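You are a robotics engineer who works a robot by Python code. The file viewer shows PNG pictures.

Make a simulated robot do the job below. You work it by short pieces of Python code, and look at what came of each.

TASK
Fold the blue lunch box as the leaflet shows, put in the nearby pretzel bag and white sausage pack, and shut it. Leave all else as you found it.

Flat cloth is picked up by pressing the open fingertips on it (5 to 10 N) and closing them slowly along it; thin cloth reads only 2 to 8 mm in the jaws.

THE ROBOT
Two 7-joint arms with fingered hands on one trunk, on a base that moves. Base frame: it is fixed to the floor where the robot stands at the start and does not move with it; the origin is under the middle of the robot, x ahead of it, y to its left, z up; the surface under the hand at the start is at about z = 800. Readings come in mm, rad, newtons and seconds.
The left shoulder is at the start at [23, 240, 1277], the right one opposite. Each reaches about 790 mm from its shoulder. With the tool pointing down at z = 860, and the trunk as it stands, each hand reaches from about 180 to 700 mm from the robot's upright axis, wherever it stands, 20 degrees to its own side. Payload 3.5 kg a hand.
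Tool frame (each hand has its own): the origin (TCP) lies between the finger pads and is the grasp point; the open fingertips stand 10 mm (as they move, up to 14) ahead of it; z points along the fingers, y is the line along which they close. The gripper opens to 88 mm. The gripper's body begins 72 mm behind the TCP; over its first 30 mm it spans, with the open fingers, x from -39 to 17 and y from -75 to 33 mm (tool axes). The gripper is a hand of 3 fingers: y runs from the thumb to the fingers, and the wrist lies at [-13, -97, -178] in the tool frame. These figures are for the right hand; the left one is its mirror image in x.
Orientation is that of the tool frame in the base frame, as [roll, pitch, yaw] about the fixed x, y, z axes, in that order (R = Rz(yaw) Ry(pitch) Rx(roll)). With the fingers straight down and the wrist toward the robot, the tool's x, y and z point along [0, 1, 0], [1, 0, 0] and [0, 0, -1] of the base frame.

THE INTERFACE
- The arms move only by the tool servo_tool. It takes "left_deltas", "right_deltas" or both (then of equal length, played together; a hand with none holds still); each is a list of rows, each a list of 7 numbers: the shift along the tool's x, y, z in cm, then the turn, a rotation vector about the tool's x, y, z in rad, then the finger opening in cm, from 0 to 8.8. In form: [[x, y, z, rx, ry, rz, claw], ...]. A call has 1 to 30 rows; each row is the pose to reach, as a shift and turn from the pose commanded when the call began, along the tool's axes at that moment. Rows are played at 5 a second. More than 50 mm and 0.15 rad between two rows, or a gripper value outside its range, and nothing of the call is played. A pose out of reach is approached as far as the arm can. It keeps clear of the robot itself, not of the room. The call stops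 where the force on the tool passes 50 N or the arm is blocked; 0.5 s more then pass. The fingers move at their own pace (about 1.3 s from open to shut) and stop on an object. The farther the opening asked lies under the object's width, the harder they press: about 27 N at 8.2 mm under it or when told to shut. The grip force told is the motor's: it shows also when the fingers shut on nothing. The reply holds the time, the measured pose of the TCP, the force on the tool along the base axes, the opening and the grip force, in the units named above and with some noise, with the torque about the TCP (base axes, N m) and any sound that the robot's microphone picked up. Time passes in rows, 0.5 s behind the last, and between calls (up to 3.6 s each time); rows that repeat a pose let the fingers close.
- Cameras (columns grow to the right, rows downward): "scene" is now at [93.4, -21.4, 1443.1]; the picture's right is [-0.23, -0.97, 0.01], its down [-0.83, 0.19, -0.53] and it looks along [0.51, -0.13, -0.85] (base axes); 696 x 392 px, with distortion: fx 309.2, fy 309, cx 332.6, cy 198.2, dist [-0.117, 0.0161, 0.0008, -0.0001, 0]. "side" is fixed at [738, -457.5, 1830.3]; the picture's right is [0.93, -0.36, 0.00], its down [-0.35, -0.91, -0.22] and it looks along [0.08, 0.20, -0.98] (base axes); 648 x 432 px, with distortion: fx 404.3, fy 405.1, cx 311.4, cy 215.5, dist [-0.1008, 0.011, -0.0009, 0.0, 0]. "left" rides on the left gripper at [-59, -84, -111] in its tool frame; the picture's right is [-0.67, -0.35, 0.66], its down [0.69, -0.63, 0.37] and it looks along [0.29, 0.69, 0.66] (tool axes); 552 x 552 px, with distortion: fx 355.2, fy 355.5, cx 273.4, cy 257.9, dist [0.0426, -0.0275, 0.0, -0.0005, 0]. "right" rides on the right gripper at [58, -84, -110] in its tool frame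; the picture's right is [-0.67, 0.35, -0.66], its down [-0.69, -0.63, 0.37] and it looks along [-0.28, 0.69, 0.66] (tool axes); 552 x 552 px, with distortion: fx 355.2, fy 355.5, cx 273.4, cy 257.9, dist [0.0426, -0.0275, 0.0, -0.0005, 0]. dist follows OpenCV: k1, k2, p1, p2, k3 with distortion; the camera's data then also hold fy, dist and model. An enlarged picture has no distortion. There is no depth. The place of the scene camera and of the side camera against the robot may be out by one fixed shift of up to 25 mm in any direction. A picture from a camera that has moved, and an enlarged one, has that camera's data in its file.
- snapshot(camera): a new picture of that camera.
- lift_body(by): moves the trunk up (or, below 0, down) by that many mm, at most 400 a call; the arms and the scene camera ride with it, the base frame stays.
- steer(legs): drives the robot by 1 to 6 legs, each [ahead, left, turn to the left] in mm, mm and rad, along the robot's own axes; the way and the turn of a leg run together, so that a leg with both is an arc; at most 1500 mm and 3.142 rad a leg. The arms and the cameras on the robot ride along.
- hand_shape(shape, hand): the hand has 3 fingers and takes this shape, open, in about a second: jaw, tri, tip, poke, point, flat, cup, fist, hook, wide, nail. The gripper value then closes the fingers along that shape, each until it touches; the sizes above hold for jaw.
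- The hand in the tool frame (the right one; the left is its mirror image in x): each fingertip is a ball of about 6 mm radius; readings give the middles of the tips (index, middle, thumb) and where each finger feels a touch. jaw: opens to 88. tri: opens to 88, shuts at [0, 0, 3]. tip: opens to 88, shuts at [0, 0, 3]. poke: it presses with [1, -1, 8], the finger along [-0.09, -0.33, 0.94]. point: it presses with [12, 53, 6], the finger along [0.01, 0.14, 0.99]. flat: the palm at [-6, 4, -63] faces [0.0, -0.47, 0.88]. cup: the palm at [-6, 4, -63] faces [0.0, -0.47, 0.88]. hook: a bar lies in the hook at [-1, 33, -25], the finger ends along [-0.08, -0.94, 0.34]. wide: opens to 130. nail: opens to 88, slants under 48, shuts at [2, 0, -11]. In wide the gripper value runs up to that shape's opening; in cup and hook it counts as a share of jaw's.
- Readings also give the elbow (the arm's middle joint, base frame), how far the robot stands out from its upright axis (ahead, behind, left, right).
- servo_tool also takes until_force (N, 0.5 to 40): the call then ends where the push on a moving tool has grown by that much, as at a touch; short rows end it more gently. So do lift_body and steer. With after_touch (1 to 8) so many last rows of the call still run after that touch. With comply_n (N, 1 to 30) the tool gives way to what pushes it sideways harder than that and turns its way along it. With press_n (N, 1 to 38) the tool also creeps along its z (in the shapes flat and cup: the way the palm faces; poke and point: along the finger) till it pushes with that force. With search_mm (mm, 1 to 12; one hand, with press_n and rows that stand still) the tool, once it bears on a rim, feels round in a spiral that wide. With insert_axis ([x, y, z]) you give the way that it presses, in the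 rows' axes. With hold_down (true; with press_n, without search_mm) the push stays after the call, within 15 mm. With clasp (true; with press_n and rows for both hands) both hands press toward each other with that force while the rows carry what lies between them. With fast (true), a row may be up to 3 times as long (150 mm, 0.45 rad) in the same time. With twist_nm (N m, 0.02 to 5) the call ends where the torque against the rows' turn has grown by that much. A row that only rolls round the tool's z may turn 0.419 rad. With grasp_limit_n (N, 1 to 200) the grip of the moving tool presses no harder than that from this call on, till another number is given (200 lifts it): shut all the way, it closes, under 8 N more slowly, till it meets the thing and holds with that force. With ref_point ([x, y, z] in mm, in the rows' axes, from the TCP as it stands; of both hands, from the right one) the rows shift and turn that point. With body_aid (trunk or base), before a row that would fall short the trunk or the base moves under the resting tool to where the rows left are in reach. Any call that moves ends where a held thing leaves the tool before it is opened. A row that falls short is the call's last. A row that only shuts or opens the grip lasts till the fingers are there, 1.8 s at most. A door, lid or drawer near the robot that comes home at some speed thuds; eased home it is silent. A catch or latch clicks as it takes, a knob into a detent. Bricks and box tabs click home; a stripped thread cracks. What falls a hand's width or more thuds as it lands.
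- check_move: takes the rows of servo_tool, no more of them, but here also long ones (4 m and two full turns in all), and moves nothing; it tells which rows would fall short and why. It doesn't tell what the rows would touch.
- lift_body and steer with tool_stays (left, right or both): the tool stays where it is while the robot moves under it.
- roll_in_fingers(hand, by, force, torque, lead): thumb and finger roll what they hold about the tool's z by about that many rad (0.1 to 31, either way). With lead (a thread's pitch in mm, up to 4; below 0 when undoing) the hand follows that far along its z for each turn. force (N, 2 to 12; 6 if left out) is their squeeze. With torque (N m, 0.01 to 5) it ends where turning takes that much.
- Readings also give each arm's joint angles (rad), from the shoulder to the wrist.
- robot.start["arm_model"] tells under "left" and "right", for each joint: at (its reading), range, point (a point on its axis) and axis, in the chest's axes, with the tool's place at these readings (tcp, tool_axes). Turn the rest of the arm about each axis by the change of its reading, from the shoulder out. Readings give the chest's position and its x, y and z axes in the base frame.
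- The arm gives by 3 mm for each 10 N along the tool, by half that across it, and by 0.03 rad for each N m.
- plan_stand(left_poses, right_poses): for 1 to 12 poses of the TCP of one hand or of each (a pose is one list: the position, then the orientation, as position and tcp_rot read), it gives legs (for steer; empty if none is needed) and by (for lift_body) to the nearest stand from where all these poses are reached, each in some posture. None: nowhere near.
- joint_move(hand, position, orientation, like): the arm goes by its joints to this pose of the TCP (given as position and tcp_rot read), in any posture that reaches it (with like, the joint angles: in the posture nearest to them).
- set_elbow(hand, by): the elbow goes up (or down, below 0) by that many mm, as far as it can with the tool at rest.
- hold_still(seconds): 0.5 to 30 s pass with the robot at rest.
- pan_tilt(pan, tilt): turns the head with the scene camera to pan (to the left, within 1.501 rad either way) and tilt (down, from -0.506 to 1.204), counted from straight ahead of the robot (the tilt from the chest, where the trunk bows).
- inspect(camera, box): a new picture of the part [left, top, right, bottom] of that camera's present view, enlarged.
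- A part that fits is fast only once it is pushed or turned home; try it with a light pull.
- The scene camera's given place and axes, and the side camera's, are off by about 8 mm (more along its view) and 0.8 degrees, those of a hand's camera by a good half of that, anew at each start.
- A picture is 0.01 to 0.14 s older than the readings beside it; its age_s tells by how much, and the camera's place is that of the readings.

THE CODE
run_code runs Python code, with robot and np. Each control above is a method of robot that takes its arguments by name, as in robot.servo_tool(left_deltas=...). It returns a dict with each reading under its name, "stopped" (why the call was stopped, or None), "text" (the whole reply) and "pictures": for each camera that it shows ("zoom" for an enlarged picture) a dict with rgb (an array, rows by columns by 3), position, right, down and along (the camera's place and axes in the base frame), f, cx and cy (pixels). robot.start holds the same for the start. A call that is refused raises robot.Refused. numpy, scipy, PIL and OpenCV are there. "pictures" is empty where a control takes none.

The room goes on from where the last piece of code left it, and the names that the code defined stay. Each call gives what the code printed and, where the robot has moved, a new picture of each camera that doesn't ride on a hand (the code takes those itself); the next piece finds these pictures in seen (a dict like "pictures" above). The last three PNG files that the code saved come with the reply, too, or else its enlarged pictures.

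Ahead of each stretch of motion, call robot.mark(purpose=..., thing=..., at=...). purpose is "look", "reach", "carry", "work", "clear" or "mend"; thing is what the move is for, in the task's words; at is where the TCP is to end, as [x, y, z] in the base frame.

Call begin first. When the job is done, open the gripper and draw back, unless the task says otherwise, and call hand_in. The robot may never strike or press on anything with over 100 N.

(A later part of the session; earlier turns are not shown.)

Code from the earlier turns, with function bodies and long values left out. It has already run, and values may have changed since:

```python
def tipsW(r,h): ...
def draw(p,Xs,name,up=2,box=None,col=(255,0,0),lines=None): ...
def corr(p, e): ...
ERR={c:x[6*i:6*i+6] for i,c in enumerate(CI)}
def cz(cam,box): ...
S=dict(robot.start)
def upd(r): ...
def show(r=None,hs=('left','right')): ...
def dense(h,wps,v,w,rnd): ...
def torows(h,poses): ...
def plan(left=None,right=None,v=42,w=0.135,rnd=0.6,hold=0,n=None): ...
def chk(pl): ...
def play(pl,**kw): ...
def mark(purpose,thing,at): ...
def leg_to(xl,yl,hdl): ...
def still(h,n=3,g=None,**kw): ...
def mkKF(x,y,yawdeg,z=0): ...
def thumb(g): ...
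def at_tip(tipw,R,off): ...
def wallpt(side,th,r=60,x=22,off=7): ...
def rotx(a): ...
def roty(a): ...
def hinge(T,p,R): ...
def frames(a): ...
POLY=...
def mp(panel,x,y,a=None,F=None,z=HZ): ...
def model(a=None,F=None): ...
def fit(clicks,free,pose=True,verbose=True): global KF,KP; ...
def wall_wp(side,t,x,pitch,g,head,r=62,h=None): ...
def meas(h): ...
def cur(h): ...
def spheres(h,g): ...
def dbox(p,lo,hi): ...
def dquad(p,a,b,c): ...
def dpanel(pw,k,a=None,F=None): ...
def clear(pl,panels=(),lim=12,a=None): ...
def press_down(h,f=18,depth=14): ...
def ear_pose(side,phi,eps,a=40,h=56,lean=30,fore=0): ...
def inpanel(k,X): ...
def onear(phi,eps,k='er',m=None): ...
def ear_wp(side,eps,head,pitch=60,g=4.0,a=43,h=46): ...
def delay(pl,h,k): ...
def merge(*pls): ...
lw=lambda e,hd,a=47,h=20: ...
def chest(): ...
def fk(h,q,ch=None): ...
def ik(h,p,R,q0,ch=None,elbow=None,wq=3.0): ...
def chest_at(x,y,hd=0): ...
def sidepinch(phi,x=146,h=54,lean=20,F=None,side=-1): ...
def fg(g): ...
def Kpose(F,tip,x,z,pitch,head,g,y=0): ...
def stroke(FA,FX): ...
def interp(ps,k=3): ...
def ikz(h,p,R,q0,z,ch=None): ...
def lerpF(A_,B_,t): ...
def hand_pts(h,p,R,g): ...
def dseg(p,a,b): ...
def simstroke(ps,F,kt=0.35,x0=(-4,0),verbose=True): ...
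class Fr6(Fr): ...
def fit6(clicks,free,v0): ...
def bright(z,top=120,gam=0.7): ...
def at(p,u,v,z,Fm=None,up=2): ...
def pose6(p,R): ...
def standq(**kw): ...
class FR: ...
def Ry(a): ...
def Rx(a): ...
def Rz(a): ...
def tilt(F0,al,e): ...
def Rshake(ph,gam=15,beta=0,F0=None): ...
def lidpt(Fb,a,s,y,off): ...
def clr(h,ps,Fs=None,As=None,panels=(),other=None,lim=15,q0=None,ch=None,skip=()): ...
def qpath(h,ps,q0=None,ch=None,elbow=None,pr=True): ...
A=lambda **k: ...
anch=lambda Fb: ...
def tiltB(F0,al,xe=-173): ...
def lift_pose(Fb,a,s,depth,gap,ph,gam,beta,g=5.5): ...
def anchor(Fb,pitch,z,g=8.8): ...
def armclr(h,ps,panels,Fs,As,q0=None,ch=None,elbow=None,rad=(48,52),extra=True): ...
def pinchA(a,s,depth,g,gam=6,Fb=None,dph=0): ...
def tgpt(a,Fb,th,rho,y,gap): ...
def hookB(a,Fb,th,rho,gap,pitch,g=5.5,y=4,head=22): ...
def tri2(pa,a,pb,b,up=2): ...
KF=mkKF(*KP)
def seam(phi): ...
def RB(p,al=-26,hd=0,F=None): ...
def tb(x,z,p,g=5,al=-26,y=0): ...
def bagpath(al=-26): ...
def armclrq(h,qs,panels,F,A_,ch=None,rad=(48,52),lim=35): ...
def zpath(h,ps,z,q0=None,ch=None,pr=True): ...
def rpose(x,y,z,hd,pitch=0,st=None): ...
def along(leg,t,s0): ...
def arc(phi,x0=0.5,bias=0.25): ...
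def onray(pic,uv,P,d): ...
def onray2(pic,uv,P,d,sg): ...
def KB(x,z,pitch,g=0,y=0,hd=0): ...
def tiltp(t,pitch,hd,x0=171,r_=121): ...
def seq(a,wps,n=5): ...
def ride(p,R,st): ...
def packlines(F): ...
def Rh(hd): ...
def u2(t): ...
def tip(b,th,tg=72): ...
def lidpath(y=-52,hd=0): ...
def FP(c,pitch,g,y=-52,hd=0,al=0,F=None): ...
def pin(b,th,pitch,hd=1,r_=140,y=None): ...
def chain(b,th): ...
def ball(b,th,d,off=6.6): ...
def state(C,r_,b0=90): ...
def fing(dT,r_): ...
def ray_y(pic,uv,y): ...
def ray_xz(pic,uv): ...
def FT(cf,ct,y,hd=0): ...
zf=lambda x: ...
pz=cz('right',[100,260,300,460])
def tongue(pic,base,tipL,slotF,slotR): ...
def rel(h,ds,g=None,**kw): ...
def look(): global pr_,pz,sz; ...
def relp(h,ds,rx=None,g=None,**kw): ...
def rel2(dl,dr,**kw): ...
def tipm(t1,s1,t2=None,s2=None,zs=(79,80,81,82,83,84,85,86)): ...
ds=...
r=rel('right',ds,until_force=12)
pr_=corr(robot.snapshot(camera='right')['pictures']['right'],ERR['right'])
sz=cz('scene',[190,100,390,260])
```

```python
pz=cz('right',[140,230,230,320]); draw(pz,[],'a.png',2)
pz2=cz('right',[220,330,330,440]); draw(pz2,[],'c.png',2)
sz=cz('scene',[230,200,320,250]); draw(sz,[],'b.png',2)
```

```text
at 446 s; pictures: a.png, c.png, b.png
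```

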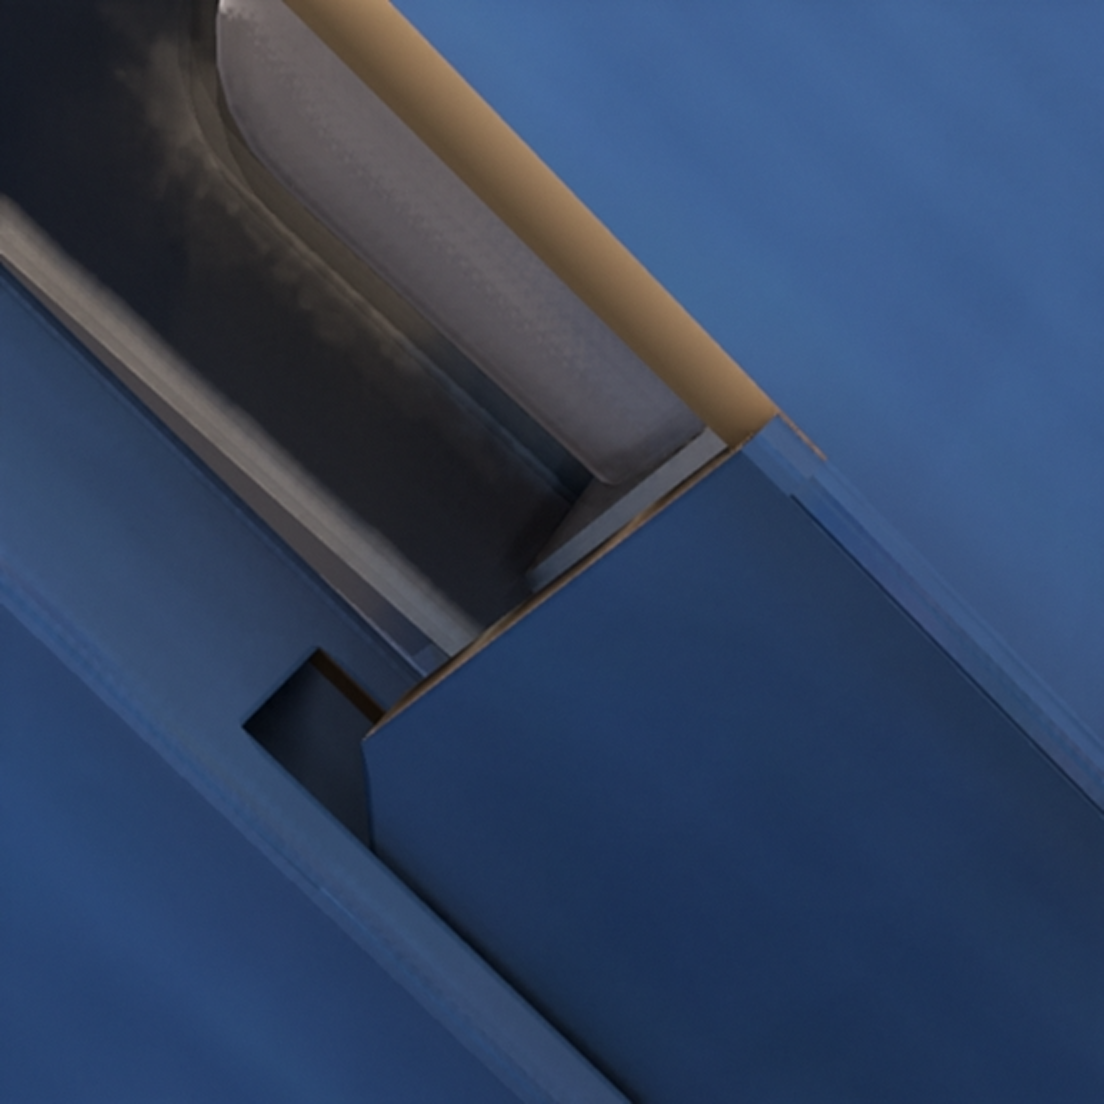

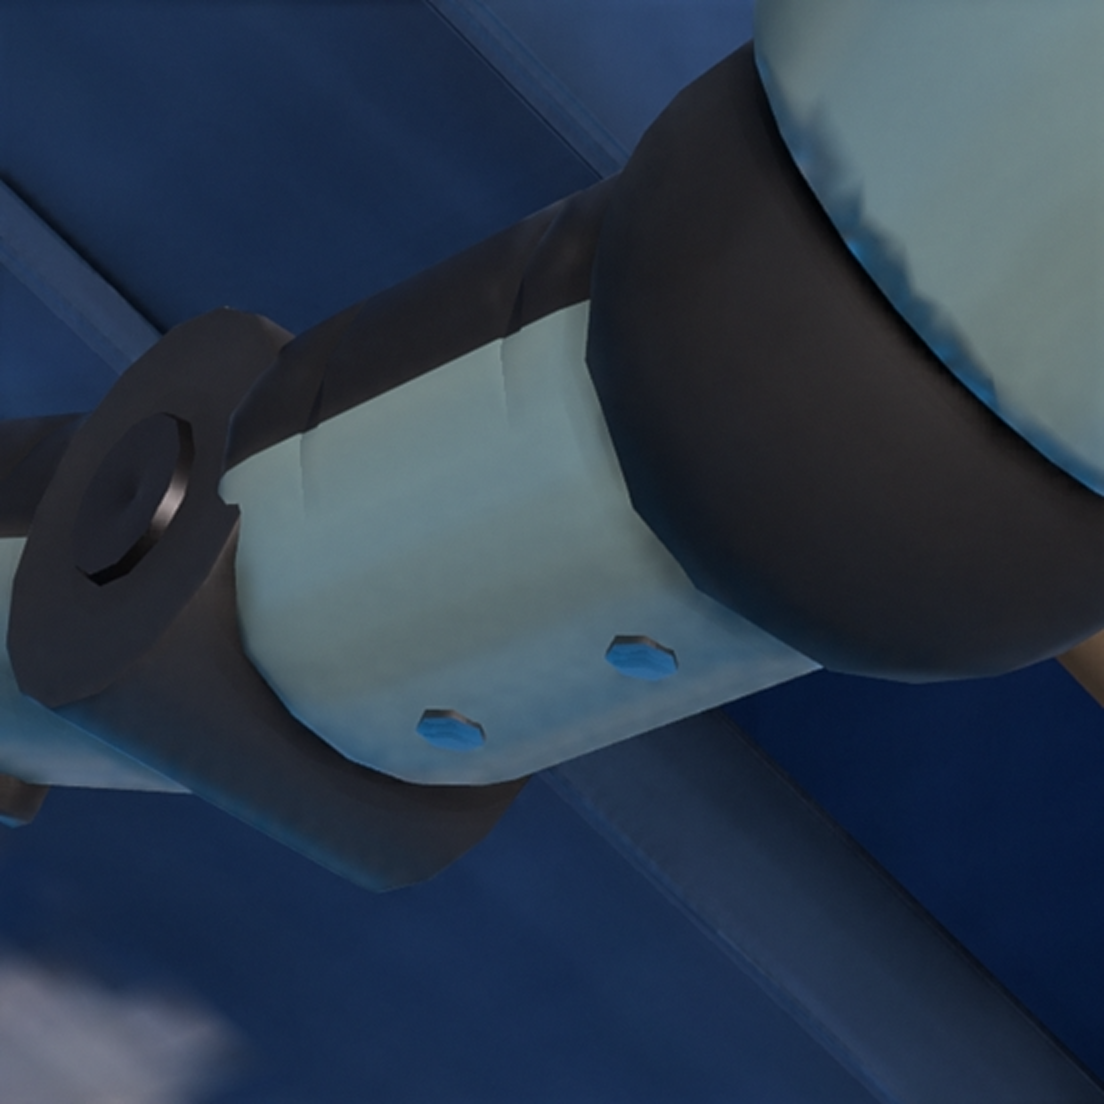

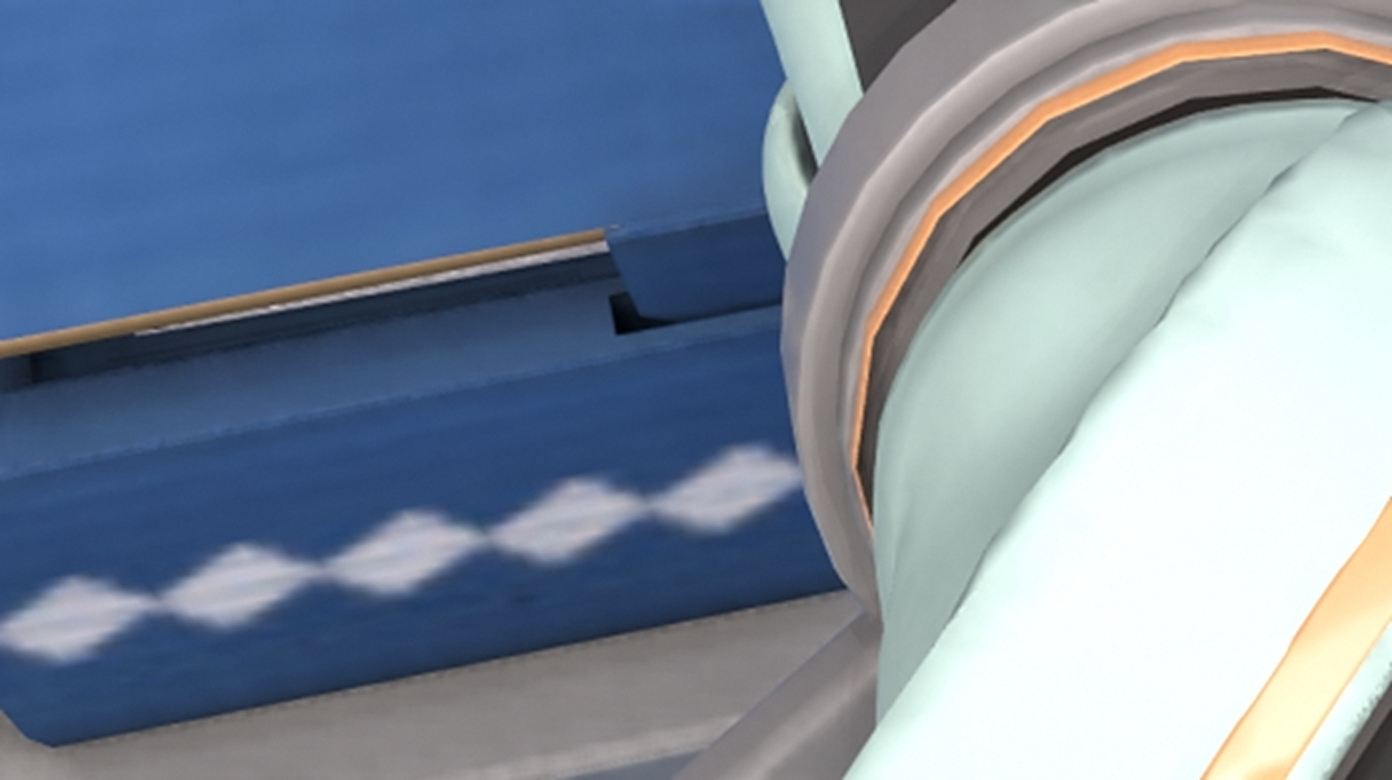

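```python
a=at(pz,243,726,81,KF); print('slot FL',a.round(1),'RL',at(pz,316,647,81,KF).round(1))
b=at(sz,616,335,81,KF)
for z in (100,102,104,106,108):
    print('base',z,(at(pz,741,450,z,KF)-a).round(1),(at(sz,608,241,z,KF)-b).round(1), 'right end',(at(pr_,657,793,z,KF)-at(pr_,404,531,z,KF)).round(1), 'lid ends',(at(pr_,57,183,z,KF)-at(pr_,404,531,z,KF)).round(1),(at(pr_,822,961,z,KF)-at(pr_,404,531,z,KF)).round(1))
for z in (82,84,86,88):
    print('shoulder',z,(at(pz,365,740,z,KF)-a).round(1),(at(sz,638,316,z,KF)-b).round(1))
print('chamfer at strip',(at(pz,372,848,81,KF)-a).round(1))
print('strip ends',(at(pr_,15,292,81,KF)-at(pr_,321,578,81,KF)).round(1),(at(pr_,728,980,81,KF)-at(pr_,321,578,81,KF)).round(1))
```

```text
slot FL [-18.2  33.   81. ] RL [-13.3  33.   81. ]
base 100 [ 4.9 -3.8 19. ] [ 1.6 -2.4 19. ] right end [ -0.7 -80.5   0. ] lid ends [-0.7 82.8  0. ] [  -0.2 -143.6    0. ]
base 102 [ 2.4 -3.5 21. ] [ 0.7 -2.6 21. ] right end [ -0.7 -78.7   0. ] lid ends [-0.7 80.9  0. ] [  -0.2 -140.4    0. ]
base 104 [-0.1 -3.2 23. ] [-0.3 -2.8 23. ] right end [ -0.6 -76.9   0. ] lid ends [-0.7 79.   0. ] [  -0.2 -137.2    0. ]
base 106 [-2.6 -2.8 25. ] [-1.3 -3.  25. ] right end [ -0.6 -75.1   0. ] lid ends [-0.7 77.2  0. ] [  -0.2 -133.9    0. ]
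base 108 [-5.1 -2.5 27. ] [-2.2 -3.2 27. ] right end [ -0.6 -73.3   0. ] lid ends [-0.7 75.3  0. ] [  -0.2 -130.7    0. ]
shoulder 82 [ 2.4 -3.2  1. ] [ 1.2 -2.6  1. ]
shoulder 84 [ 0.4 -2.9  3. ] [ 0.3 -2.8  3. ]
shoulder 86 [-1.7 -2.7  5. ] [-0.6 -2.9  5. ]
shoulder 88 [-3.7 -2.4  7. ] [-1.6 -3.1  7. ]
chamfer at strip [ 0.1 -5.9  0. ]
strip ends [-1. 73.  0.] [  -1.5 -136.6    0. ]
at 446 s; pictures: none, as the robot has not moved
```

```python
for k,P in POLY.items(): print(k,P)
p=cz('scene',[430,0,650,160]); draw(p,[],'a.png',2)
```

```text
base [(-1.5, 112), (177, 112), (177, -112), (-1.5, -112)]
sl [(0.5, 112), (0.5, 189.5), (173, 189.5), (173, 112)]
el [(0.5, 115), (-58, 115), (-58, 177.3), (-38.3, 187.6), (0.5, 187.6)]
f [(-1.5, 112.7), (-80.3, 112.7), (-80.3, -112.7), (-1.5, -112.7)]
t1 [(-80.3, 33), (-86, 33), (-86, -33), (-80.3, -33)]
t2 [(-86, 108.5), (-162, 105.6), (-162, 78), (-165, 77), (-165, 47), (-162, 46), (-162, -46), (-165, -47), (-165, -77), (-162, -78), (-162, -105.6), (-86, -108.5)]
b [(177, 112), (258, 112), (258, -112), (177, -112)]
lid [(258, 111.5), (434, 111.5), (434, -111.5), (258, -111.5)]
tg [(434.5, 31), (456, 31), (470, 18), (470, -18), (456, -31), (434.5, -31)]
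sr [(0.5, -112), (0.5, -189.5), (173, -189.5), (173, -112)]
er [(0.5, -115), (-58, -115), (-58, -177.3), (-38.3, -187.6), (0.5, -187.6)]
at 446 s; pictures: a.png
```

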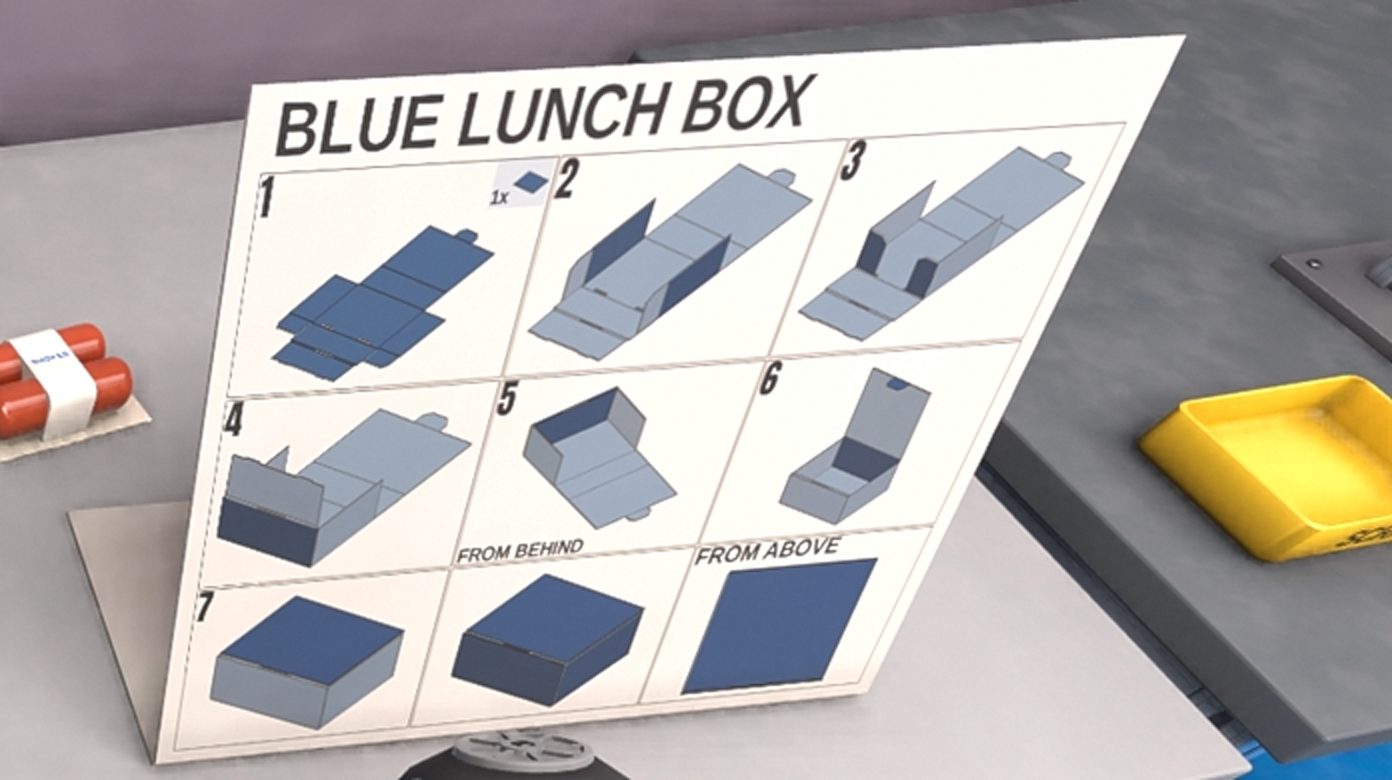

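```python
def lk():
    global pr_,pz,sz
    pr_=corr(robot.snapshot(camera='right')['pictures']['right'],ERR['right']); draw(pr_,list(tipsW(S,'right')),'c.png',2)
    pz=cz('right',[140,230,230,320]); draw(pz,[],'a.png',2)
    sz=cz('scene',[200,170,380,270]); draw(sz,[],'b.png',2)
    print('R',KF.l(tipsW(S,'right')).round(1).tolist(),'F',(np.array(S['right_ft_force'])@KF.R).round(2),'mean F R',(np.array(S['right_mean force'])@KF.R).round(2))
mark('work','lid of the blue lunch box',cur('right')[0]+KF.R@np.array([2.5,0,-5]))
r=rel('right',[(1,0,-0.3),(2,0,-1),(2.5,0,-2),(2.5,0,-3),(2.5,0,-4),(2.5,0,-4),(2.5,0,-4)])
print(r.get('stopped'),[l for l in r['text'].split('\n') if 'heard' in l or 'touch' in l]); lk()
```

```text
None ['right_touch: [-, [-6.8, 36.2, 10.1], -]']
R [[35.7, 3.2, 103.6], [35.8, -10.4, 102.5], [-36.8, -6.4, 86.9]] F [0.06 1.94 6.6 ] mean F R [-0.62  1.49 10.36]
at 448 s; pictures: scene, side, c.png, a.png, b.png
```

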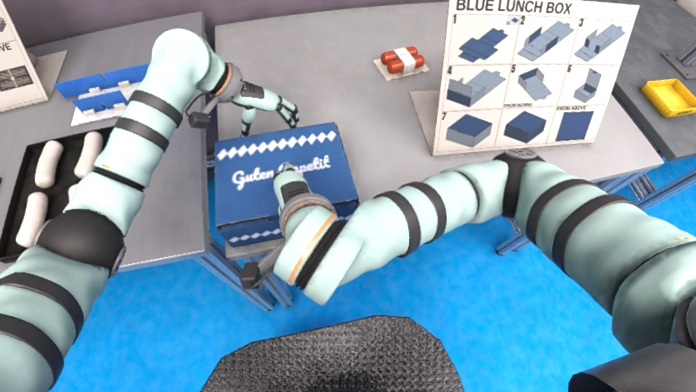

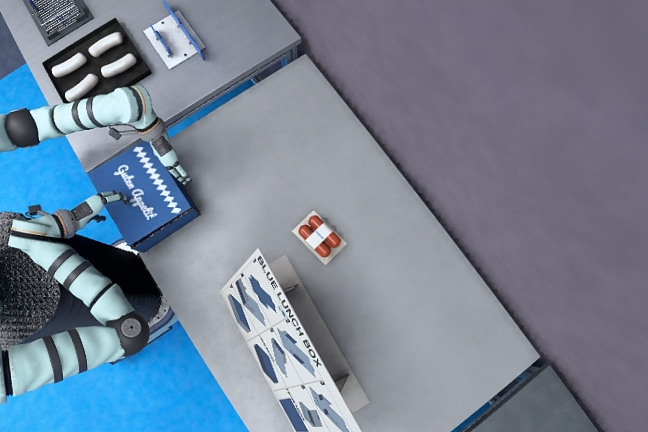

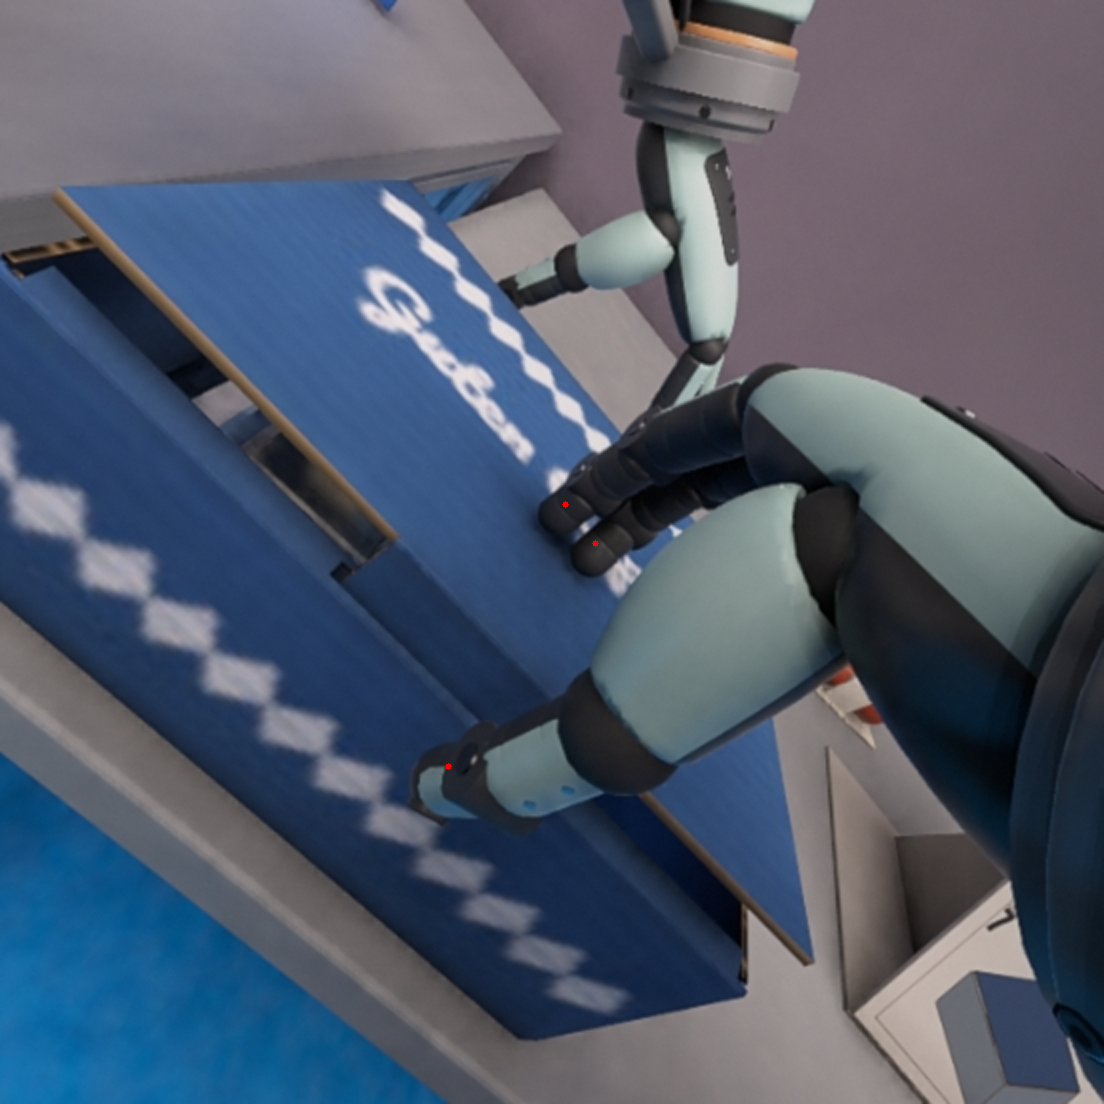

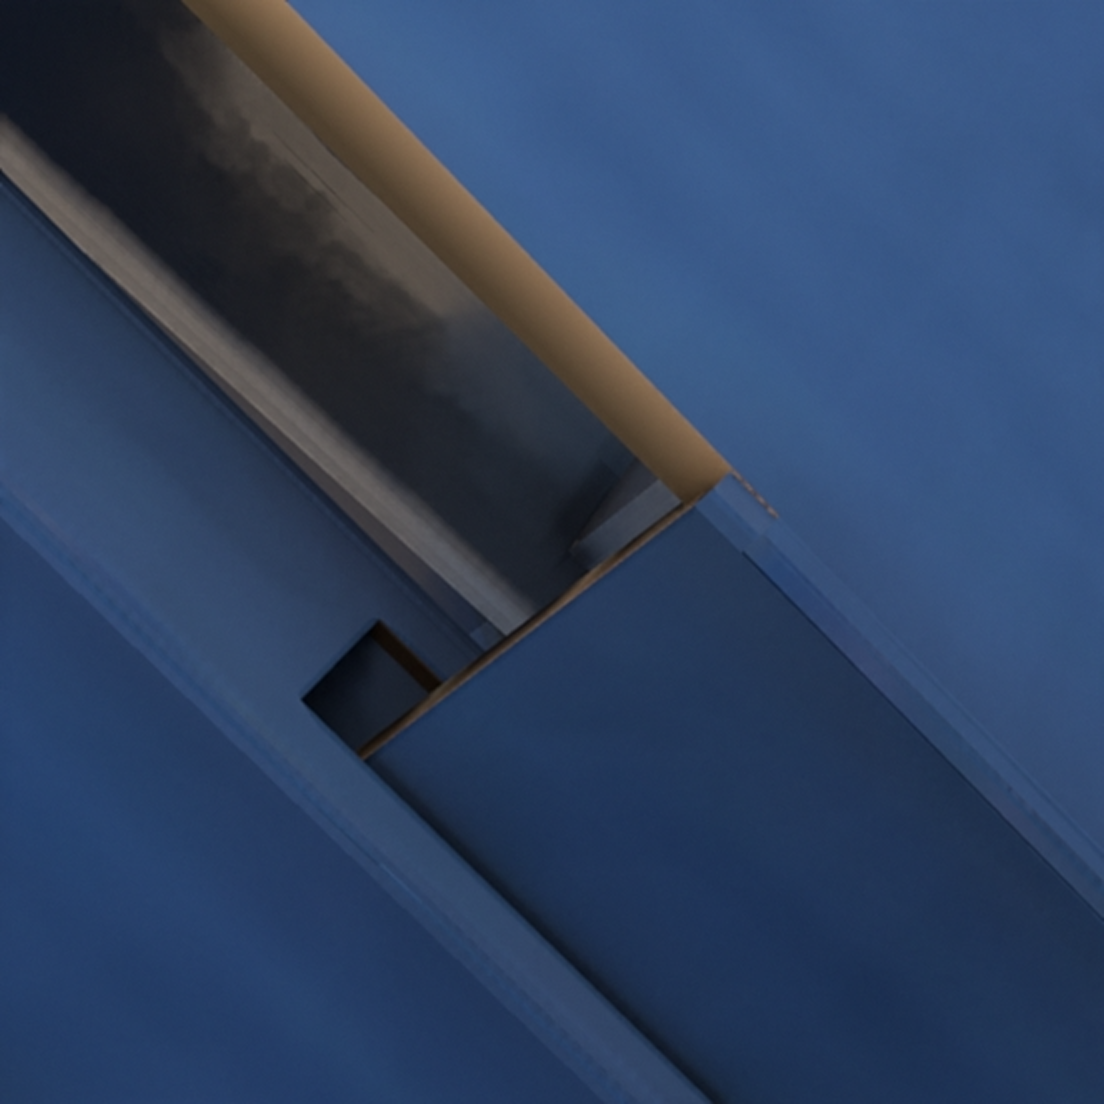

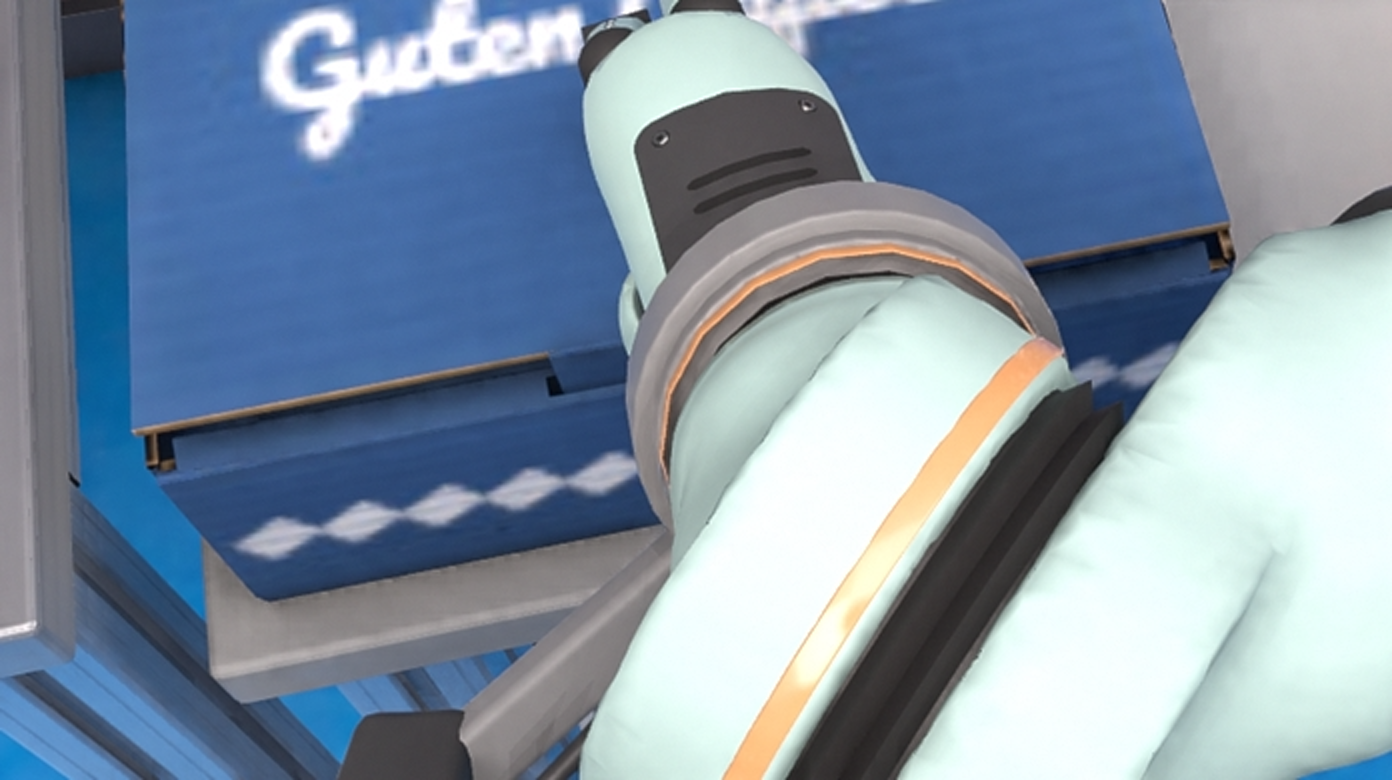

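```python
mark('work','lid of the blue lunch box',cur('right')[0]+KF.R@np.array([0,0,-16]))
ds=[(0,0,-z) for z in (1.5,3.5,5.5,7.5,9.5,11.5,13,14.5,15.5,16.5,17.5,18.5,19.5,20.5)]
r=rel('right',ds,until_force=20)
print(r.get('stopped'),[l for l in r['text'].split('\n') if 'heard' in l or 'touch' in l]); lk()
```

```text
stopped in row 14 (right hand): the force on the tool changed by as much as was asked; the commanded pose now lies on the row's line, as far along as the tool got ['right_touch: [-, [-8.0, 36.7, 10.4], -]']
R [[36.1, 1.1, 93.5], [37.3, -12.6, 91.2], [-35.6, -8.8, 74.0]] F [ 0.85 -0.31  6.7 ] mean F R [-0.62  1.49 10.36]
at 452 s; pictures: scene, side, c.png, a.png, b.png
```

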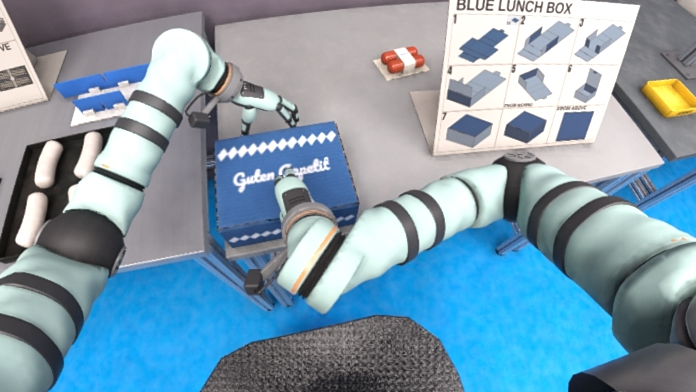

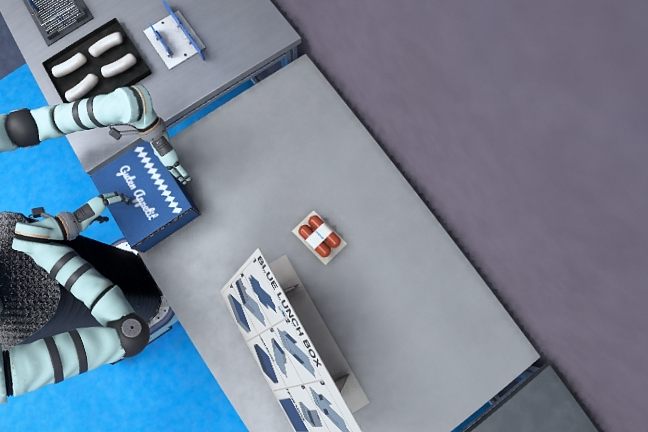

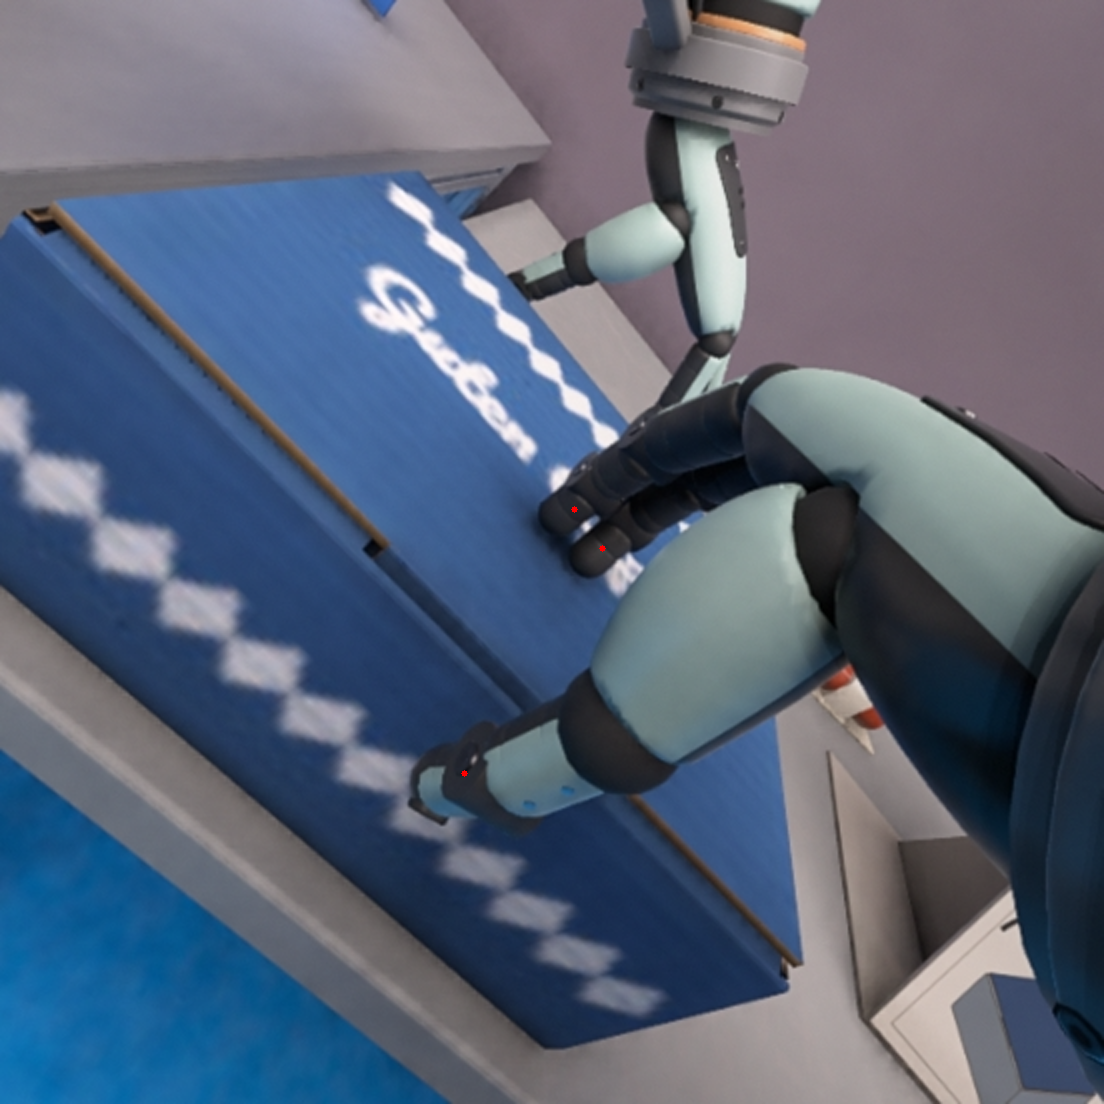

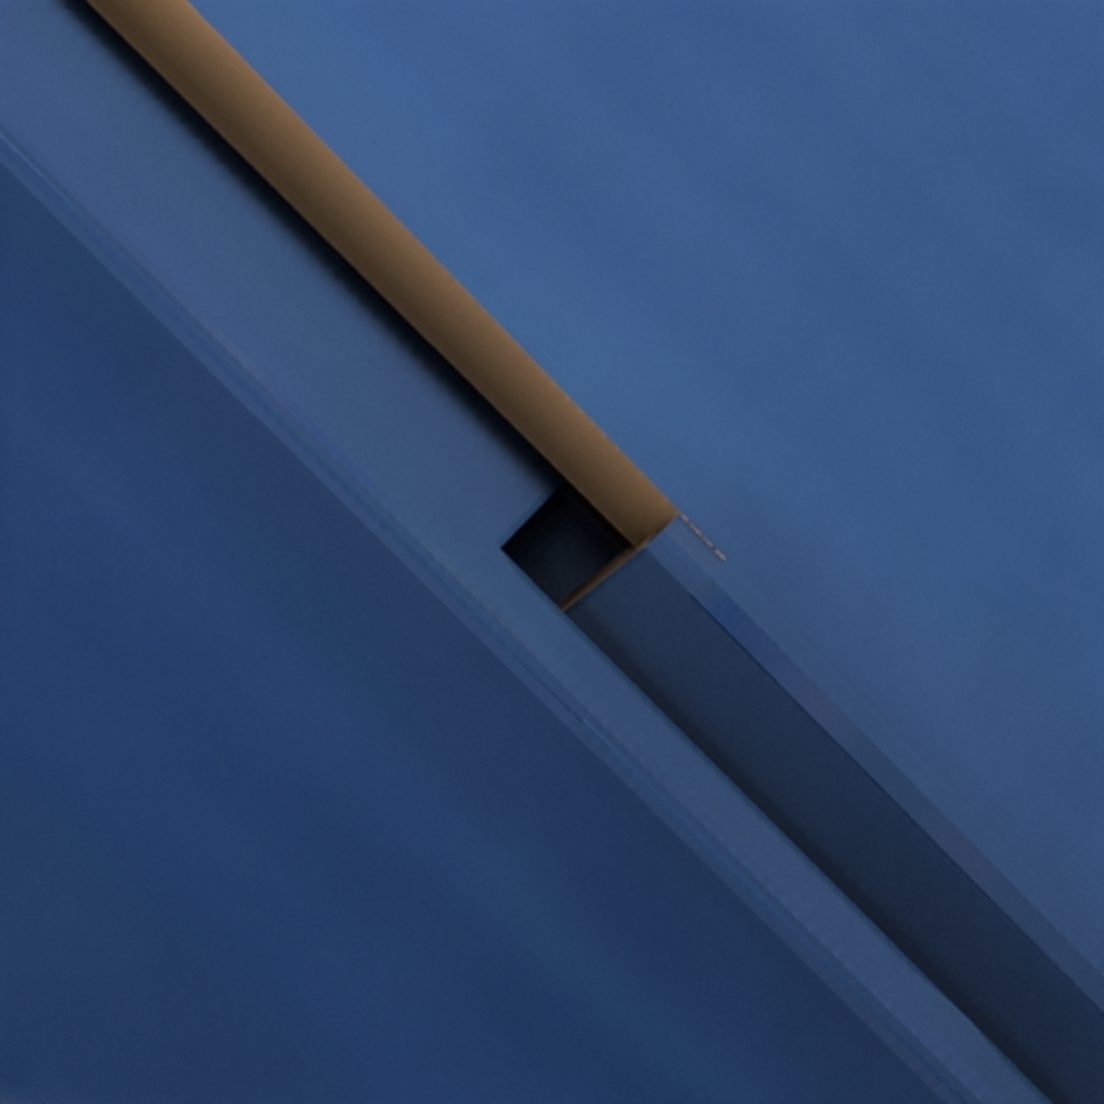

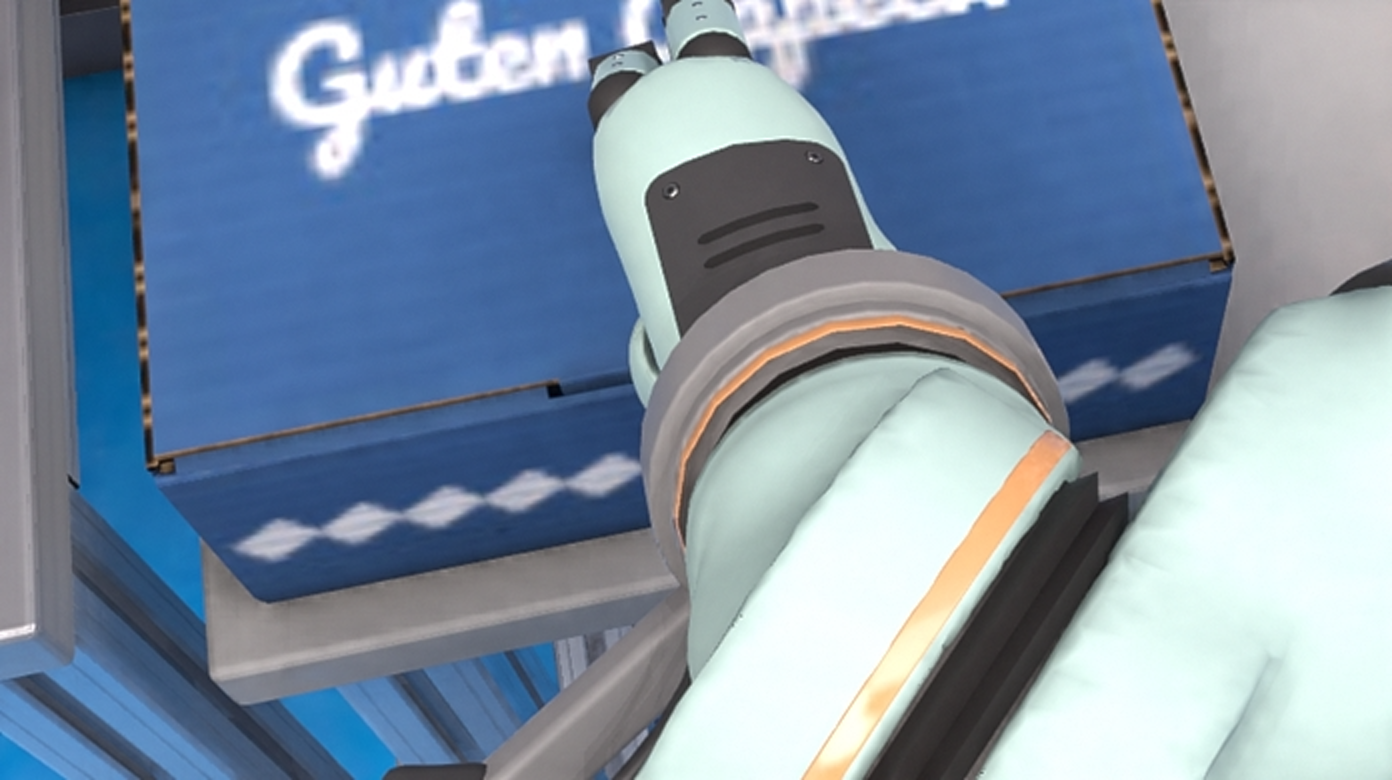

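```python
sz=cz('scene',[250,205,300,235]); draw(sz,[],'b.png',2)
a=at(pz,502,547,81,KF); print(a.round(1))
for z in (81,82,83,84,85,86,87,88):
    print(z,'base',(at(pz,649,549,z,KF)-a).round(1),'lid top corner',(at(pz,680,513,z,KF)-a).round(1),'lid under',(at(pz,632,546,z,KF)-a).round(1),'tongue at slot',(at(pz,563,610,z,KF)-a).round(1))
p3=cz('right',[0,80,70,150]); draw(p3,[],'a.png',2)
p4=cz('right',[350,440,420,510]); draw(p4,[],'c.png',2)
print(r['text'])
```

```text
[-19.6  33.6  81. ]
81 base [ 5.  -3.6  0. ] lid top corner [ 7.4 -3.6  0. ] lid under [ 4.5 -3.1  0. ] tongue at slot [-0.1 -2.7  0. ]
82 base [ 3.8 -3.4  1. ] lid top corner [ 6.2 -3.4  1. ] lid under [ 3.3 -2.9  1. ] tongue at slot [-1.3 -2.5  1. ]
83 base [ 2.5 -3.2  2. ] lid top corner [ 4.9 -3.3  2. ] lid under [ 2.  -2.8  2. ] tongue at slot [-2.5 -2.4  2. ]
84 base [ 1.2 -3.1  3. ] lid top corner [ 3.6 -3.1  3. ] lid under [ 0.8 -2.6  3. ] tongue at slot [-3.7 -2.2  3. ]
85 base [-0.  -2.9  4. ] lid top corner [ 2.3 -2.9  4. ] lid under [-0.5 -2.4  4. ] tongue at slot [-4.8 -2.1  4. ]
86 base [-1.3 -2.7  5. ] lid top corner [ 1.  -2.8  5. ] lid under [-1.7 -2.3  5. ] tongue at slot [-6.  -1.9  5. ]
87 base [-2.5 -2.5  6. ] lid top corner [-0.2 -2.6  6. ] lid under [-3.  -2.1  6. ] tongue at slot [-7.2 -1.7  6. ]
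88 base [-3.8 -2.4  7. ] lid top corner [-1.5 -2.4  7. ] lid under [-4.2 -1.9  7. ] tongue at slot [-8.4 -1.6  7. ]
time_s: 451.6
left_position: [540.9, 8.3, 865.0]
left_tcp_rot: [-3.132, 0.002, 0.287]
left_ft_force: [0.3, 0.2, 0.3]
left_wrist_torque: [-0.02, 0.01, -0.02]
left_width: 84.2
left_grasp_force: 0.0
left_shape: jaw
left_fingertips: [[-4.4, 49.4, 2.5], [9.6, 48.5, 3.9], [-0.4, -49.5, 1.8]]
left_joint angles: [0.972, 0.23, -0.415, 1.114, 1.607, -1.707, -0.433]
left_elbow: [250.9, 174.5, 1006.3]
right_position: [370.1, -53.1, 887.2]
right_tcp_rot: [2.873, 0.008, 1.888]
right_ft_force: [0.9, -0.1, 6.7]
right_wrist_torque: [-0.02, -0.28, -0.01]
right_width: 62.8
right_grasp_force: 0.1
right_shape: jaw
right_fingertips: [[4.7, 37.4, 2.7], [-9.0, 36.8, 5.0], [0.7, -37.5, 2.3]]
right_touch: [-, [-8.0, 36.7, 10.4], -]
right_joint angles: [0.922, 0.421, -1.339, 2.224, 0.843, -2.384, 2.412]
right_elbow: [357.8, -363.5, 991.7]
right joints allow a turn about the tool's z of: [0.698, -2.443]
trunk travel left (down, up): [-256.0, 199.0]
robot x, y, heading: [12.6, -143.5, 0.237]
stands out: [614.0, 251.0, 324.0, 358.0]
chest position: [15.7, -140.7, 1179.5]
chest axes: [[0.9662, 0.2339, -0.1082], [-0.2353, 0.9719, -0.0001], [0.1052, 0.0256, 0.9941]]
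head pan, tilt: [-0.23, 0.983]
stopped in row 14 (right hand): the force on the tool changed by as much as was asked; the commanded pose now lies on the row's line, as far along as the tool got
at 452 s; pictures: b.png, a.png, c.png
```

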